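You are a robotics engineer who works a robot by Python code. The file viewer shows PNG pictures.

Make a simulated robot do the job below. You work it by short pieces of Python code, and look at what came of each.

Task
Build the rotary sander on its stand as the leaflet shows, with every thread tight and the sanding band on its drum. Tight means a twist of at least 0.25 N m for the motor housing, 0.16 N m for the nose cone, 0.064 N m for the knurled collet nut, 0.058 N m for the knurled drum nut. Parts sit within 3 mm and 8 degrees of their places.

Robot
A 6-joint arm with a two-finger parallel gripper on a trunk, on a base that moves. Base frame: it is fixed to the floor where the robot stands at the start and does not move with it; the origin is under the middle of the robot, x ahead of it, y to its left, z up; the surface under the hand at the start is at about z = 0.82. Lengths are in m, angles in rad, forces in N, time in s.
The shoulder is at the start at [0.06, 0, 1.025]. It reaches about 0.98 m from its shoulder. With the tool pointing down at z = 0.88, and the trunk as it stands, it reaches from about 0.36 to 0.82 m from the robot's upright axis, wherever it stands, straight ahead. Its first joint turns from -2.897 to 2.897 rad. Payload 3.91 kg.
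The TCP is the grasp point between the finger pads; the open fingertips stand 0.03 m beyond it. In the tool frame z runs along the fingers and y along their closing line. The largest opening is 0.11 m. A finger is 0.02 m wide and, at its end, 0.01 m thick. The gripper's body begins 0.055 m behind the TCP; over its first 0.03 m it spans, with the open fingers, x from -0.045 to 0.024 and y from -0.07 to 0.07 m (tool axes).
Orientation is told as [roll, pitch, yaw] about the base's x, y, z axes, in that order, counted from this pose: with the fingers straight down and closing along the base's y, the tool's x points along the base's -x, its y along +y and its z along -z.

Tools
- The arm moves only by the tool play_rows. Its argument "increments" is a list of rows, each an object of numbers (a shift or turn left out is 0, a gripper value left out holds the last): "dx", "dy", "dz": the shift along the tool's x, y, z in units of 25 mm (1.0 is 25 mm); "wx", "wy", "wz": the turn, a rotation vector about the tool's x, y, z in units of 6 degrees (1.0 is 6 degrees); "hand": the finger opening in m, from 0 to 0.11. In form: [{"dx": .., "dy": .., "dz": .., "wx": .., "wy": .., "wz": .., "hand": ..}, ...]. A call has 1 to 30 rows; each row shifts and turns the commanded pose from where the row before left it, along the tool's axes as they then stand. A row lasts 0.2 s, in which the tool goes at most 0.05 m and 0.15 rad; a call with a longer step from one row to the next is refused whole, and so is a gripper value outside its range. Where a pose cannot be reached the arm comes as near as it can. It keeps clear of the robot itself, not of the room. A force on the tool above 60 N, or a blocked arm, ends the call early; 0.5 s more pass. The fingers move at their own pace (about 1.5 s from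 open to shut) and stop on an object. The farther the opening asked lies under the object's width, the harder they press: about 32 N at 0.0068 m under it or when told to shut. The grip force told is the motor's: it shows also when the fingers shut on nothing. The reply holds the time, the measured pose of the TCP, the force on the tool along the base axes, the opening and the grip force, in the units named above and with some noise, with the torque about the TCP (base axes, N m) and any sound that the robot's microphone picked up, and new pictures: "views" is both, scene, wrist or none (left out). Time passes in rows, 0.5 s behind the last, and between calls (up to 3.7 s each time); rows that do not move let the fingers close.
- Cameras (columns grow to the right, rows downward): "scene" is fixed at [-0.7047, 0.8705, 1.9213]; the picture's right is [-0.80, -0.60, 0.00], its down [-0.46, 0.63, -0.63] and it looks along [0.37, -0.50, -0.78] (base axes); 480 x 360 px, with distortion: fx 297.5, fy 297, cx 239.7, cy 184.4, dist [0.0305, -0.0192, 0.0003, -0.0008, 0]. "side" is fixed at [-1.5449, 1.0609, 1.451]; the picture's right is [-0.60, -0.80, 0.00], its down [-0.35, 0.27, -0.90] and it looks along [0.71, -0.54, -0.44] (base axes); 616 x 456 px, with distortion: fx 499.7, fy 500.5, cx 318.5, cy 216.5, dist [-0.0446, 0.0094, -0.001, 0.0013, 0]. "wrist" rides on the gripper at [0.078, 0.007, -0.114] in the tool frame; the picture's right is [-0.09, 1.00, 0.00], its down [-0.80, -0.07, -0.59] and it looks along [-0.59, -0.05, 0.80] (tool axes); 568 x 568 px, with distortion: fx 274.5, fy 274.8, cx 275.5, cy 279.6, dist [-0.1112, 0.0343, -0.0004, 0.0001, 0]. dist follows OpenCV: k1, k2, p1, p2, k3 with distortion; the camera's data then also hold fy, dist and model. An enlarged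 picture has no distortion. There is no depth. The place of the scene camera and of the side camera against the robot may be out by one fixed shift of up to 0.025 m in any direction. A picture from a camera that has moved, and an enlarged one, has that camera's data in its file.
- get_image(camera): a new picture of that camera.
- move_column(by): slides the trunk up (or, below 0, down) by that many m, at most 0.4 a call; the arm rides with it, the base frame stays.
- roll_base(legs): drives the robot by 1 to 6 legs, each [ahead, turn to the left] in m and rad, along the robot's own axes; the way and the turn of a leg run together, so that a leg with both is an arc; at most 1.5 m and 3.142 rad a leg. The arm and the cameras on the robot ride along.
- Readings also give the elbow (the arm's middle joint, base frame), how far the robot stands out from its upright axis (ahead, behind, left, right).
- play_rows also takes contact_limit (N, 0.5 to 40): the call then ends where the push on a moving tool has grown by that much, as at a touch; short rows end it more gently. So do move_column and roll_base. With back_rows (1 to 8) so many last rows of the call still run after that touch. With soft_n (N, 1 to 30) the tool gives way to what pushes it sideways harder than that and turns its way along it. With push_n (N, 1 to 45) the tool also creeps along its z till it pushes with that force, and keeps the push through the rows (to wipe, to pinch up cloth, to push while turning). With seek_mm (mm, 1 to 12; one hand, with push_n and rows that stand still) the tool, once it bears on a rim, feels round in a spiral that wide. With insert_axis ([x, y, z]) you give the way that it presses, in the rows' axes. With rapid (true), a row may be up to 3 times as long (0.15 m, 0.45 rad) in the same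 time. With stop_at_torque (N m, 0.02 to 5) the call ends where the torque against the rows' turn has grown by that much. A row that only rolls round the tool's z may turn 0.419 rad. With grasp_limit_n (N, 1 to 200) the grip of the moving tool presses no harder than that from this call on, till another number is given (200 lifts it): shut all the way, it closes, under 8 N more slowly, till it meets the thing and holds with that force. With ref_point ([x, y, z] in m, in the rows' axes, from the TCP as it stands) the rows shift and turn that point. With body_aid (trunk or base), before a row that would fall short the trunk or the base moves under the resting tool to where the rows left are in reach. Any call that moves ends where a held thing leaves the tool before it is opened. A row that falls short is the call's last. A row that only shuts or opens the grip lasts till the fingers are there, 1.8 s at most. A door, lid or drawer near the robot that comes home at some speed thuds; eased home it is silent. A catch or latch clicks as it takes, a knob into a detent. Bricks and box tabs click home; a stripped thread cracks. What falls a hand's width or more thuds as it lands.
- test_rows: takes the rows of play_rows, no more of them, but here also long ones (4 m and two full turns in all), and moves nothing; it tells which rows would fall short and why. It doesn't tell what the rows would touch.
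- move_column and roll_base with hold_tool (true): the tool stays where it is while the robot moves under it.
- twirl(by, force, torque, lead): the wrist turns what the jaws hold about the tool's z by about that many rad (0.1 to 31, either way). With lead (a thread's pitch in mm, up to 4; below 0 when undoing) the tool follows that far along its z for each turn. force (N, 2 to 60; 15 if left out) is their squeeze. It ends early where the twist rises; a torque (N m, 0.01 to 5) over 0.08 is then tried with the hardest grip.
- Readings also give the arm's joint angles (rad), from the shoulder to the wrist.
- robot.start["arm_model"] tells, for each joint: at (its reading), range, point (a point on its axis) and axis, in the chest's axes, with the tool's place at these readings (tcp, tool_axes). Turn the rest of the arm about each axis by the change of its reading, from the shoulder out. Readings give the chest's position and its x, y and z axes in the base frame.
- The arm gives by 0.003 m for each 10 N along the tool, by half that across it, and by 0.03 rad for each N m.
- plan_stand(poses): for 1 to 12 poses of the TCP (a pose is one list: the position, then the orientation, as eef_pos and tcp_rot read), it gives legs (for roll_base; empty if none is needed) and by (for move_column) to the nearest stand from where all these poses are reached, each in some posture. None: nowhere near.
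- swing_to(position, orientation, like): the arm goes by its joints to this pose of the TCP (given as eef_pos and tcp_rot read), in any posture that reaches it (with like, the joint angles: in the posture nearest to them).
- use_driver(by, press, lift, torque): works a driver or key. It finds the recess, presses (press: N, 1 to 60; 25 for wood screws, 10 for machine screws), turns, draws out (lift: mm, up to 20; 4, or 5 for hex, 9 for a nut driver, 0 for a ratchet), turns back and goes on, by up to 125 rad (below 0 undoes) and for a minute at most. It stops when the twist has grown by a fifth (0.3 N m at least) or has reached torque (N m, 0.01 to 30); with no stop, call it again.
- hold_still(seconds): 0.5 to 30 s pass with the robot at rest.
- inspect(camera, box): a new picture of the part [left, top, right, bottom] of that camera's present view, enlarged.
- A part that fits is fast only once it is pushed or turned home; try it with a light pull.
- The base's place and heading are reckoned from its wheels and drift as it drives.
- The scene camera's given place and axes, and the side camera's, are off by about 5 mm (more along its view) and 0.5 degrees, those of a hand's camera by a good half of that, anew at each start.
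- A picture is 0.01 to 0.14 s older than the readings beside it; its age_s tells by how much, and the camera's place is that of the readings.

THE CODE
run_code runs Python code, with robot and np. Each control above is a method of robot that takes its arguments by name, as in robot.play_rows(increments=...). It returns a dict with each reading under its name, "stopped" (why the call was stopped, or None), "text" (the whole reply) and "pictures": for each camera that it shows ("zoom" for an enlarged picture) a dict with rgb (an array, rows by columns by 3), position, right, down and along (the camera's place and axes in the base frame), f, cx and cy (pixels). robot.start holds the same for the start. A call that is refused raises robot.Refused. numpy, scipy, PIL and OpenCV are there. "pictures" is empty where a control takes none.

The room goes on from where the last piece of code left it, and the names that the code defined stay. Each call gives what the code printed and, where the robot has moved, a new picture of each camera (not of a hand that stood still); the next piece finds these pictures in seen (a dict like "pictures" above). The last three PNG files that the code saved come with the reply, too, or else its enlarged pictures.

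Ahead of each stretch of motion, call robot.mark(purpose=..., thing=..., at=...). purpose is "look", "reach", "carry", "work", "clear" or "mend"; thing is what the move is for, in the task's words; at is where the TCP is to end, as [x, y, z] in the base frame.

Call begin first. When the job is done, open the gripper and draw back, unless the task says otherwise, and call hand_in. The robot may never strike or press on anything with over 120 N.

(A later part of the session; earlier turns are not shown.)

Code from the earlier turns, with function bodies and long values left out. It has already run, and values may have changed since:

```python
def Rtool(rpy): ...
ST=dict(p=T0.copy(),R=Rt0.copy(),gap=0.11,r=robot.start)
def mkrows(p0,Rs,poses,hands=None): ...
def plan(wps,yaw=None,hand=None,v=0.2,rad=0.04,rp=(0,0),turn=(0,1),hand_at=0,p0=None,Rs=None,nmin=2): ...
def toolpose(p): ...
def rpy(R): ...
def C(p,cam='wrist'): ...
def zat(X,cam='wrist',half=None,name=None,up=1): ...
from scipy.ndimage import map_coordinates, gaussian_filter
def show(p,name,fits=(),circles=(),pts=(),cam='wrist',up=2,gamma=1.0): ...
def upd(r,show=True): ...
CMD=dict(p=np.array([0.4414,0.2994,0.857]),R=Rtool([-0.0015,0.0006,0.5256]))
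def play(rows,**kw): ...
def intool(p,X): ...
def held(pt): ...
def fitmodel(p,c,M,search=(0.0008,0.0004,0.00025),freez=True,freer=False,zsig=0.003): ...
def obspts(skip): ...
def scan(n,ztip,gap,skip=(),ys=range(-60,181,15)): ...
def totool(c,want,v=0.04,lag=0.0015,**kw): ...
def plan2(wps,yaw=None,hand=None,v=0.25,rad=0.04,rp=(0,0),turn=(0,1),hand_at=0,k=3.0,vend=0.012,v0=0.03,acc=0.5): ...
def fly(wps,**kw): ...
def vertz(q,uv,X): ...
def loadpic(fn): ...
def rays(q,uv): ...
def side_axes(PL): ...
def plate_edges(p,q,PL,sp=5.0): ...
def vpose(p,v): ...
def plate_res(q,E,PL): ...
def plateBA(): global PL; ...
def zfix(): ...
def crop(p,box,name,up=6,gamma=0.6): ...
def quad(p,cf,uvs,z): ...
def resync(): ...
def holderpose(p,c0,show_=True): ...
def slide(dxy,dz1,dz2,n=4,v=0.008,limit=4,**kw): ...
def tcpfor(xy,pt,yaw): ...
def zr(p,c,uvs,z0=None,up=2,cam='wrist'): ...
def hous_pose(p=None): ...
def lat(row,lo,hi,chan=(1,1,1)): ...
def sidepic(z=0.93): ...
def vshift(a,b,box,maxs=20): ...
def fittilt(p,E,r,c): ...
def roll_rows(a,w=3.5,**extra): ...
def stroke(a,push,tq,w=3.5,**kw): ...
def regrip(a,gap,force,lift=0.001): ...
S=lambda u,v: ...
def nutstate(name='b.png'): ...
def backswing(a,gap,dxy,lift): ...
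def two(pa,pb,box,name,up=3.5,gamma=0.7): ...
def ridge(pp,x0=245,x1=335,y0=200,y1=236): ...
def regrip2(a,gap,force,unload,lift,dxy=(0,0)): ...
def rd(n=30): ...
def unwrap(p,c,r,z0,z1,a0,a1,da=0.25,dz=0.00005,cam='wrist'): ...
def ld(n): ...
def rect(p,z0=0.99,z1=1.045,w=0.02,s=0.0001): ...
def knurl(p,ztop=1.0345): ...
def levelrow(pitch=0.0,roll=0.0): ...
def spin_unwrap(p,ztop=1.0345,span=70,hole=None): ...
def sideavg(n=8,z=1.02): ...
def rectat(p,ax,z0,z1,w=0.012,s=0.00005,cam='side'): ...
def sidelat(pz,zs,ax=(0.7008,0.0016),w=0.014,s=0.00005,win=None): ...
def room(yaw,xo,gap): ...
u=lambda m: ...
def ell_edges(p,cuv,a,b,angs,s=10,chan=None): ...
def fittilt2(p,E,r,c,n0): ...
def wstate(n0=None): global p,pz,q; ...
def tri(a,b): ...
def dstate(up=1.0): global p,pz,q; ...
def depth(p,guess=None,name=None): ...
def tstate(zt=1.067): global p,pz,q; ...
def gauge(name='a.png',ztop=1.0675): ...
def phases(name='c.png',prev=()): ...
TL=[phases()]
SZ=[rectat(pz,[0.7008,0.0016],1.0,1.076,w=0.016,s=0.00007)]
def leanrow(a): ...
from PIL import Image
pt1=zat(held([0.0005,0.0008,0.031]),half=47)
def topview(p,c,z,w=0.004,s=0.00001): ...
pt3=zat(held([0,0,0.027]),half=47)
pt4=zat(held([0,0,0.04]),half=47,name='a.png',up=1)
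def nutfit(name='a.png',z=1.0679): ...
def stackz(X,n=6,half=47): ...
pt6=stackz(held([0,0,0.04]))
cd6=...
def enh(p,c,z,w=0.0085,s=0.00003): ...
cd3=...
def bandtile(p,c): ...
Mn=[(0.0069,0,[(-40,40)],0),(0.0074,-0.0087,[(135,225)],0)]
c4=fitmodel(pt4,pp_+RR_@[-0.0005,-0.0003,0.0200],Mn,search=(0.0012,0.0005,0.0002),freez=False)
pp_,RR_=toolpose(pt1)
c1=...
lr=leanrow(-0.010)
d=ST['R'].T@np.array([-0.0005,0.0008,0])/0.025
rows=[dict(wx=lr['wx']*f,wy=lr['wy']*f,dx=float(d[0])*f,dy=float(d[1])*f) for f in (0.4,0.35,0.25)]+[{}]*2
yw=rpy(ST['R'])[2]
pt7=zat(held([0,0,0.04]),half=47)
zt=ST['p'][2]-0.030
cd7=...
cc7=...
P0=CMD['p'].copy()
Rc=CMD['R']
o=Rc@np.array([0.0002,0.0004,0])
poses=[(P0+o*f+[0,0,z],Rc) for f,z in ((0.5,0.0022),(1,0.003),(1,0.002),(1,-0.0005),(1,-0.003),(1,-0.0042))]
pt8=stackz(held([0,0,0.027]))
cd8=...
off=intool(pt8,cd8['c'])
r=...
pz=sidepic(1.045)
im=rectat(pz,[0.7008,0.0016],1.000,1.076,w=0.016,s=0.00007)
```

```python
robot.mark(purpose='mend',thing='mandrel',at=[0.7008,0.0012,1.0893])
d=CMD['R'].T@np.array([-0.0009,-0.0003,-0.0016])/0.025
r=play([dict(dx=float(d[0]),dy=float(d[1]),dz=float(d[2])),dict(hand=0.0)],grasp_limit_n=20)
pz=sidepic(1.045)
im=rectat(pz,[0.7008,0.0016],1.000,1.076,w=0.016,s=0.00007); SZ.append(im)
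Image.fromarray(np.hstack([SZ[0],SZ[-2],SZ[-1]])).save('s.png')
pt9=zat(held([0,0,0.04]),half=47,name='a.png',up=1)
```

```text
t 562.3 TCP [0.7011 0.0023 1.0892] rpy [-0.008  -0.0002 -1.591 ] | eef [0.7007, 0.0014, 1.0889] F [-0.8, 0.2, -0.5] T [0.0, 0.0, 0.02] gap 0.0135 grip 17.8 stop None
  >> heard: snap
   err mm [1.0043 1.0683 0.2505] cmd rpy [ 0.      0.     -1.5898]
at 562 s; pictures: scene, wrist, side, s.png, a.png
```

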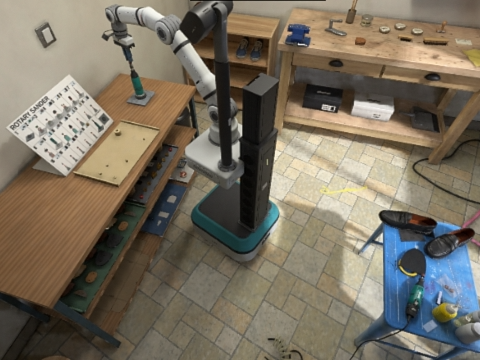

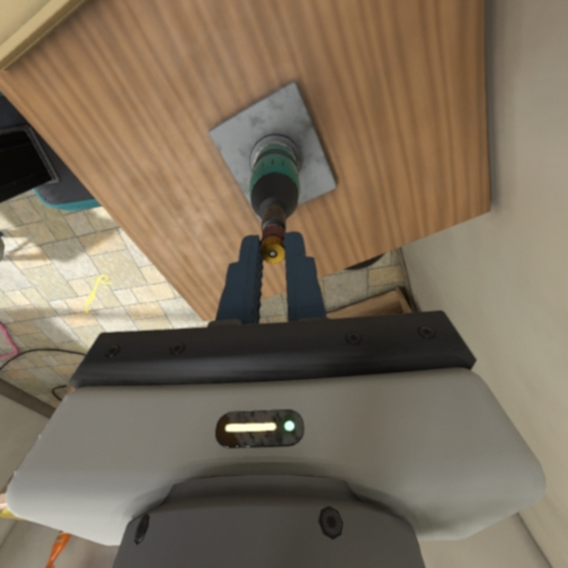

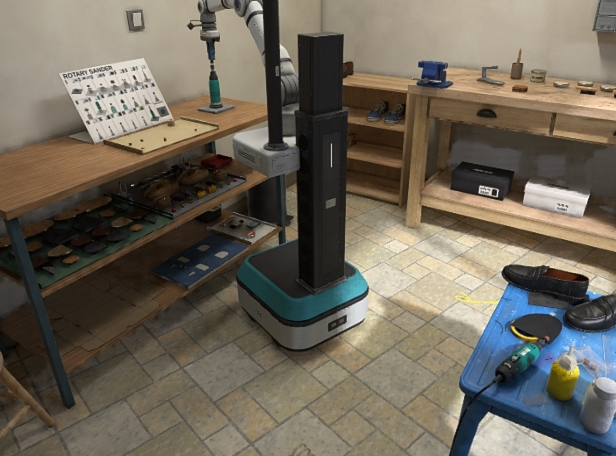

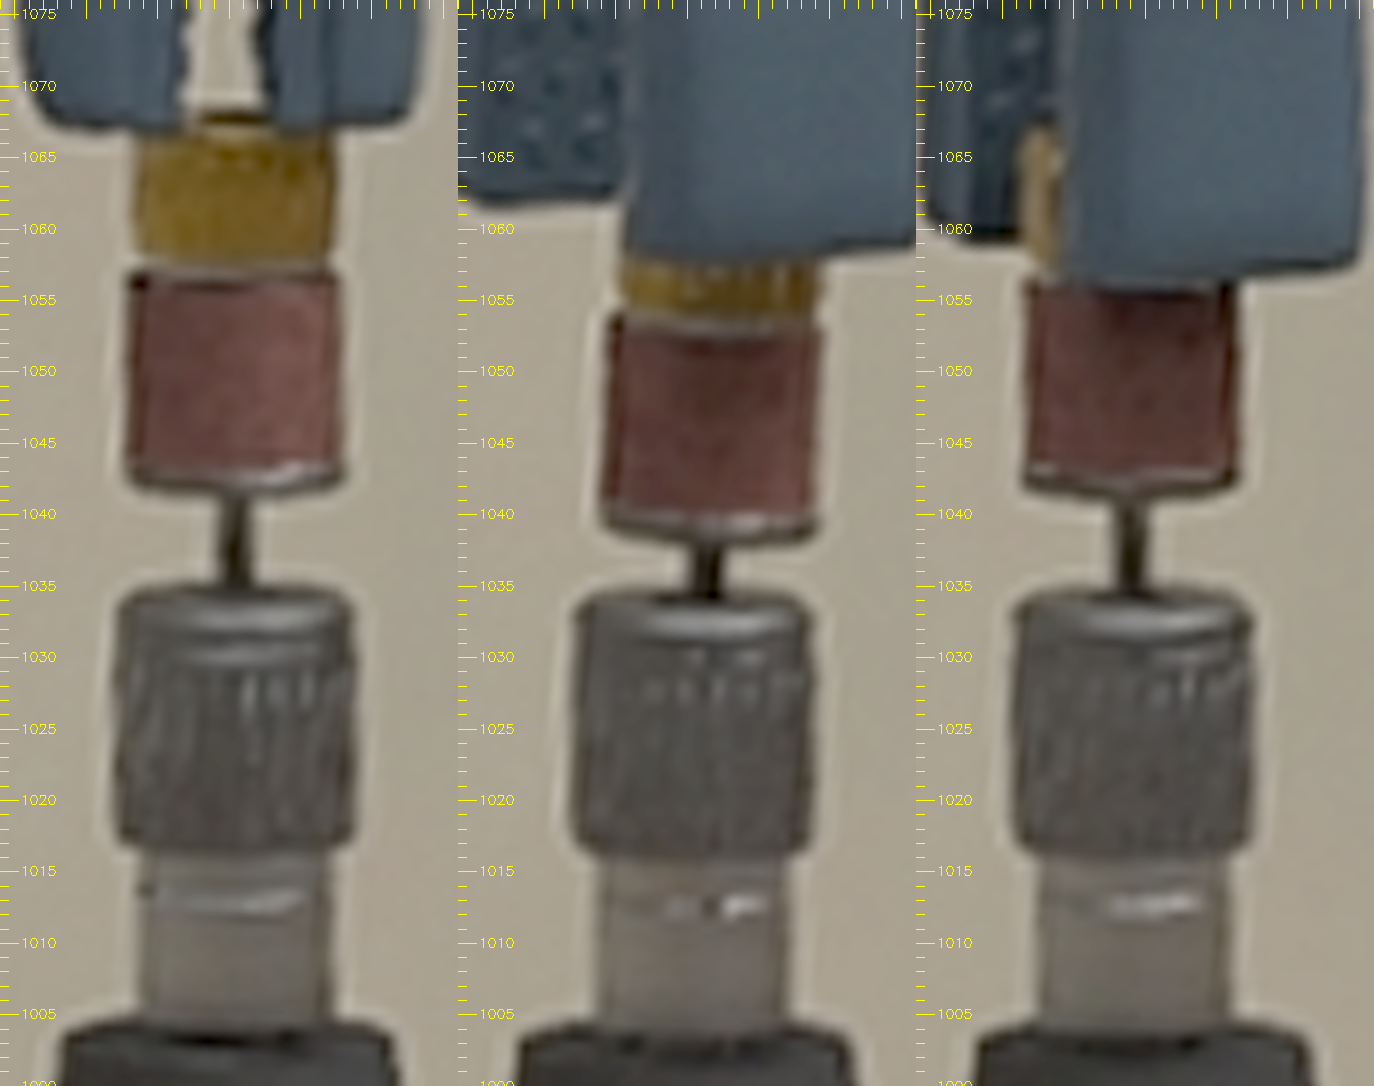

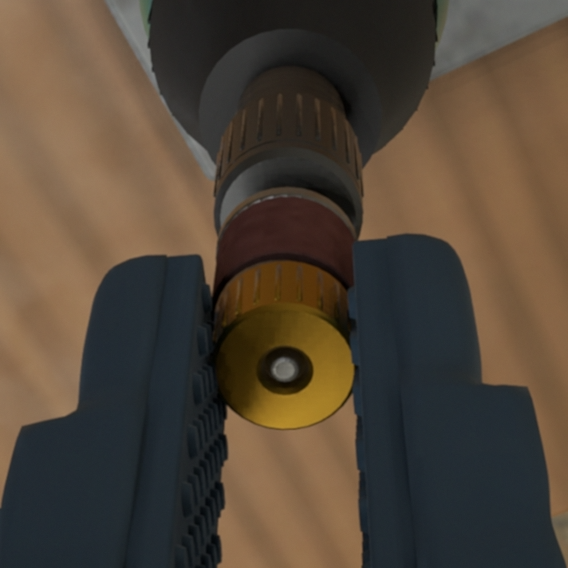

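```python
robot.mark(purpose='clear',thing='rotary sander',at=[0.62,0.001,1.19])
P0=CMD['p'].copy()
rows=[dict(hand=0.028)]+plan([P0+[0,0,0.07],np.array([0.62,0.001,1.19])],hand=0.08,v=0.15,rad=0.035,p0=P0,Rs=CMD['R'],nmin=4)
print(len(rows))
r=play(rows,grasp_limit_n=200,views='both')
pz=sidepic(1.045)
im=rectat(pz,[0.7008,0.0016],1.000,1.076,w=0.016,s=0.00007); SZ.append(im)
Image.fromarray(np.hstack([SZ[0],SZ[-2],SZ[-1]])).save('s.png')
zat(np.array([0.7008,0.0016,0.95]),'side',half=85,name='f.png',up=2)
zat(np.array([0.7008,0.0016,0.98]),'wrist',half=75,name='g.png',up=2)
```

```text
8
t 564.7 TCP [ 0.6195 -0.0002  1.1902] rpy [-0.0037 -0.0023 -1.5912] | eef [0.6192, -0.0019, 1.1899] F [0.1, -0.1, -0.5] T [-0.01, -0.01, -0.01] gap 0.0801 grip 0.0 stop None
   err mm [-0.4884 -1.2006  0.208 ] cmd rpy [ 0.      0.     -1.5898]
at 565 s; pictures: scene, wrist, side, s.png, f.png, g.png
```

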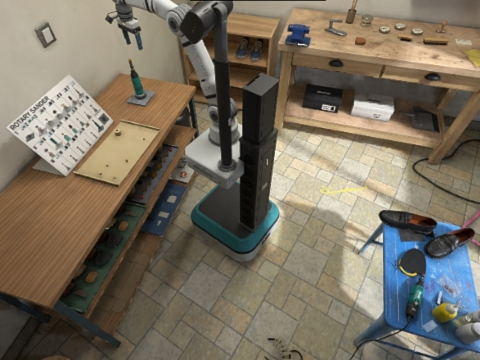

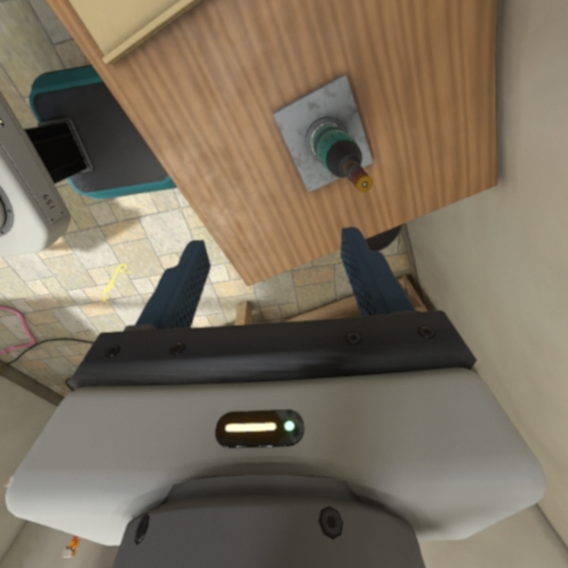

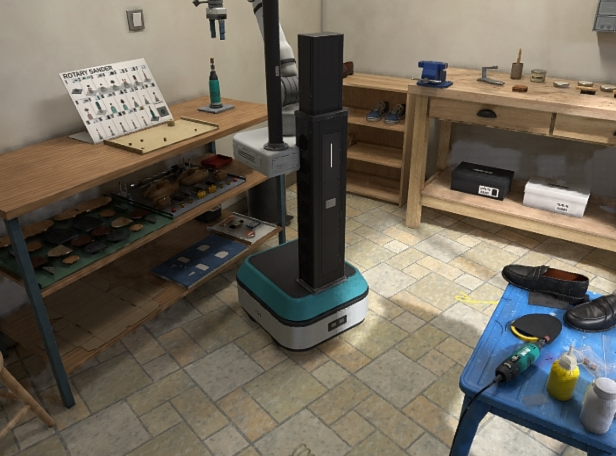

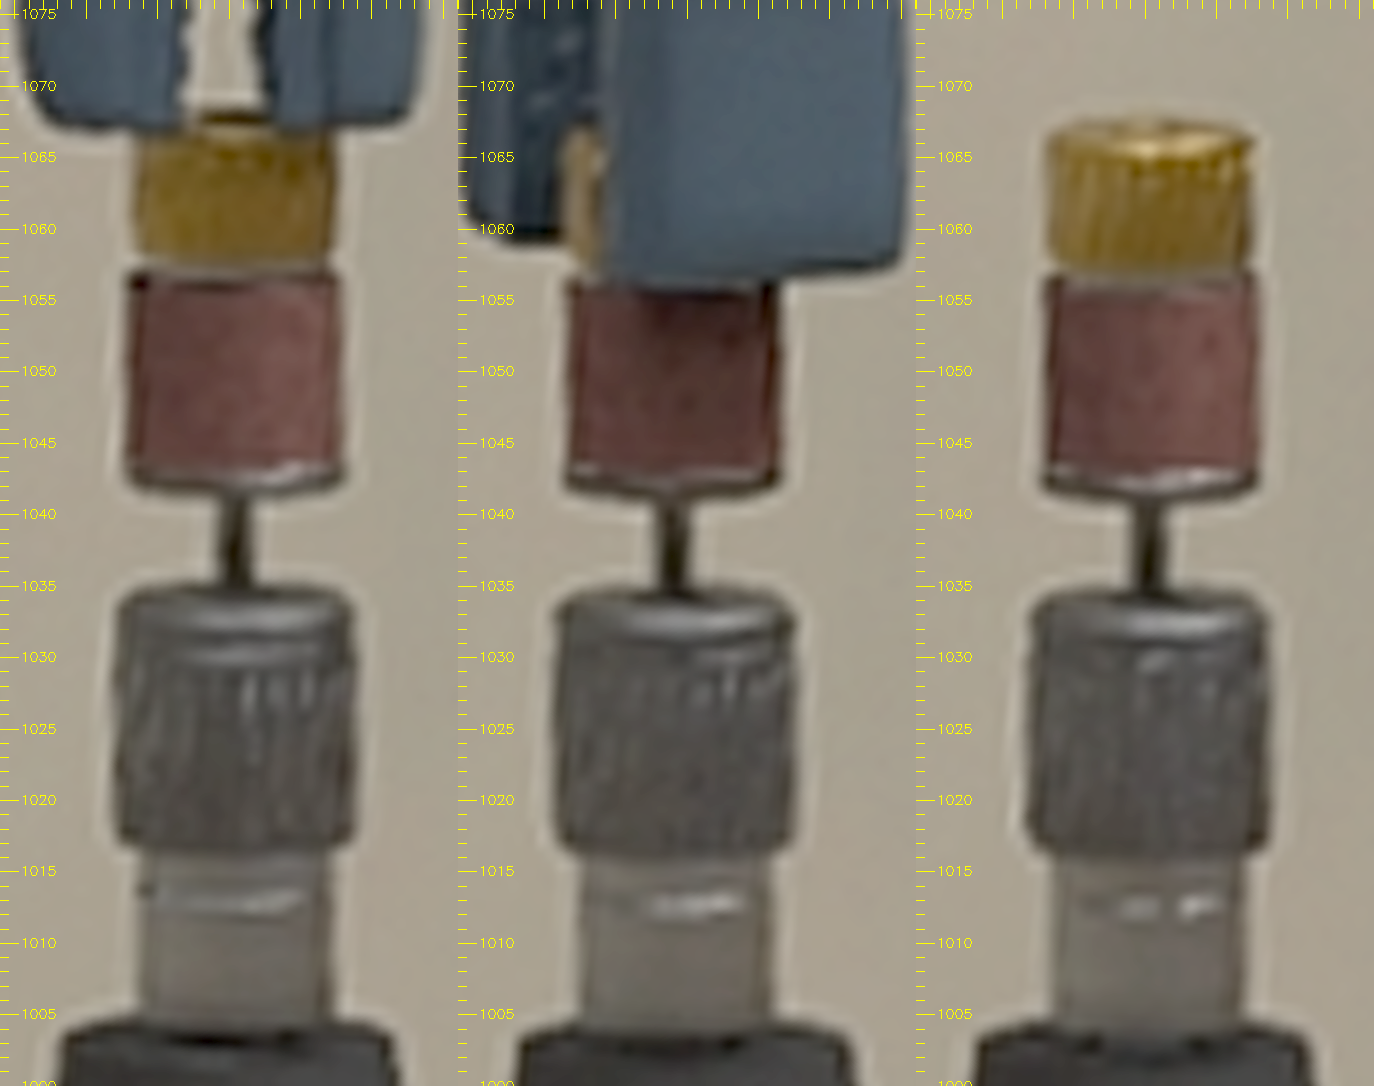

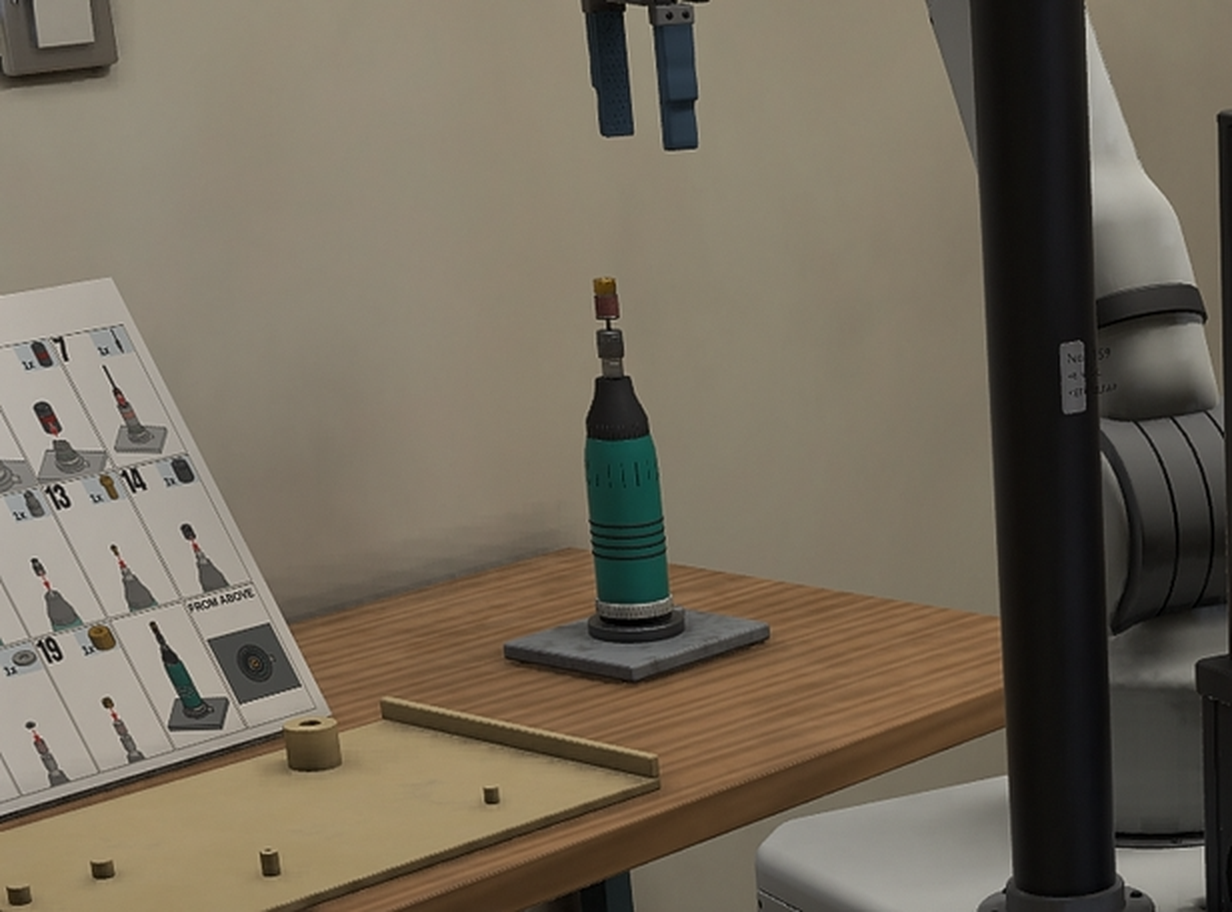

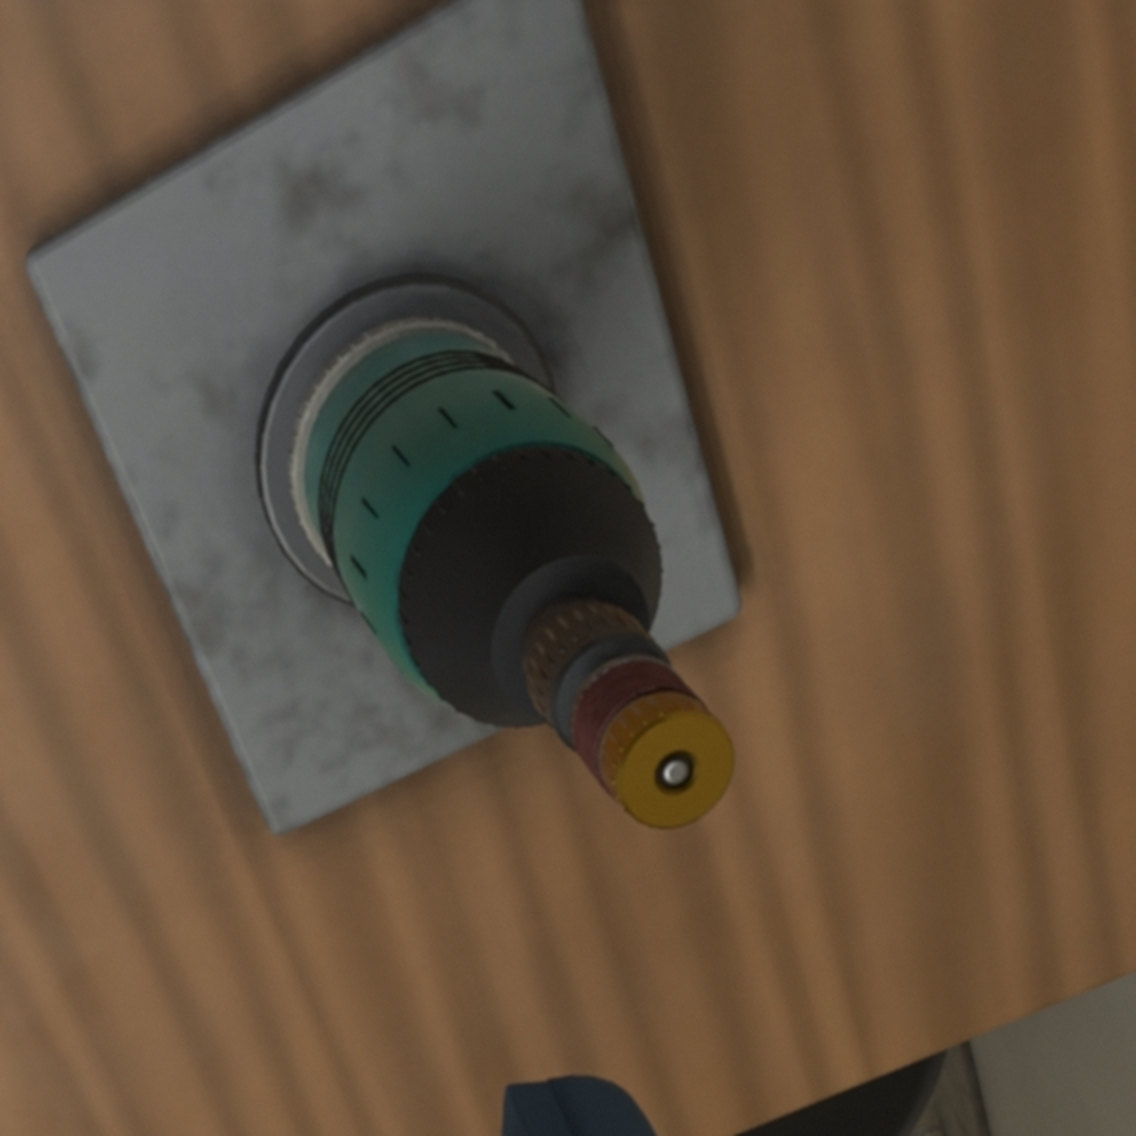

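Request:
hand_in()

```text
Handed in.
```

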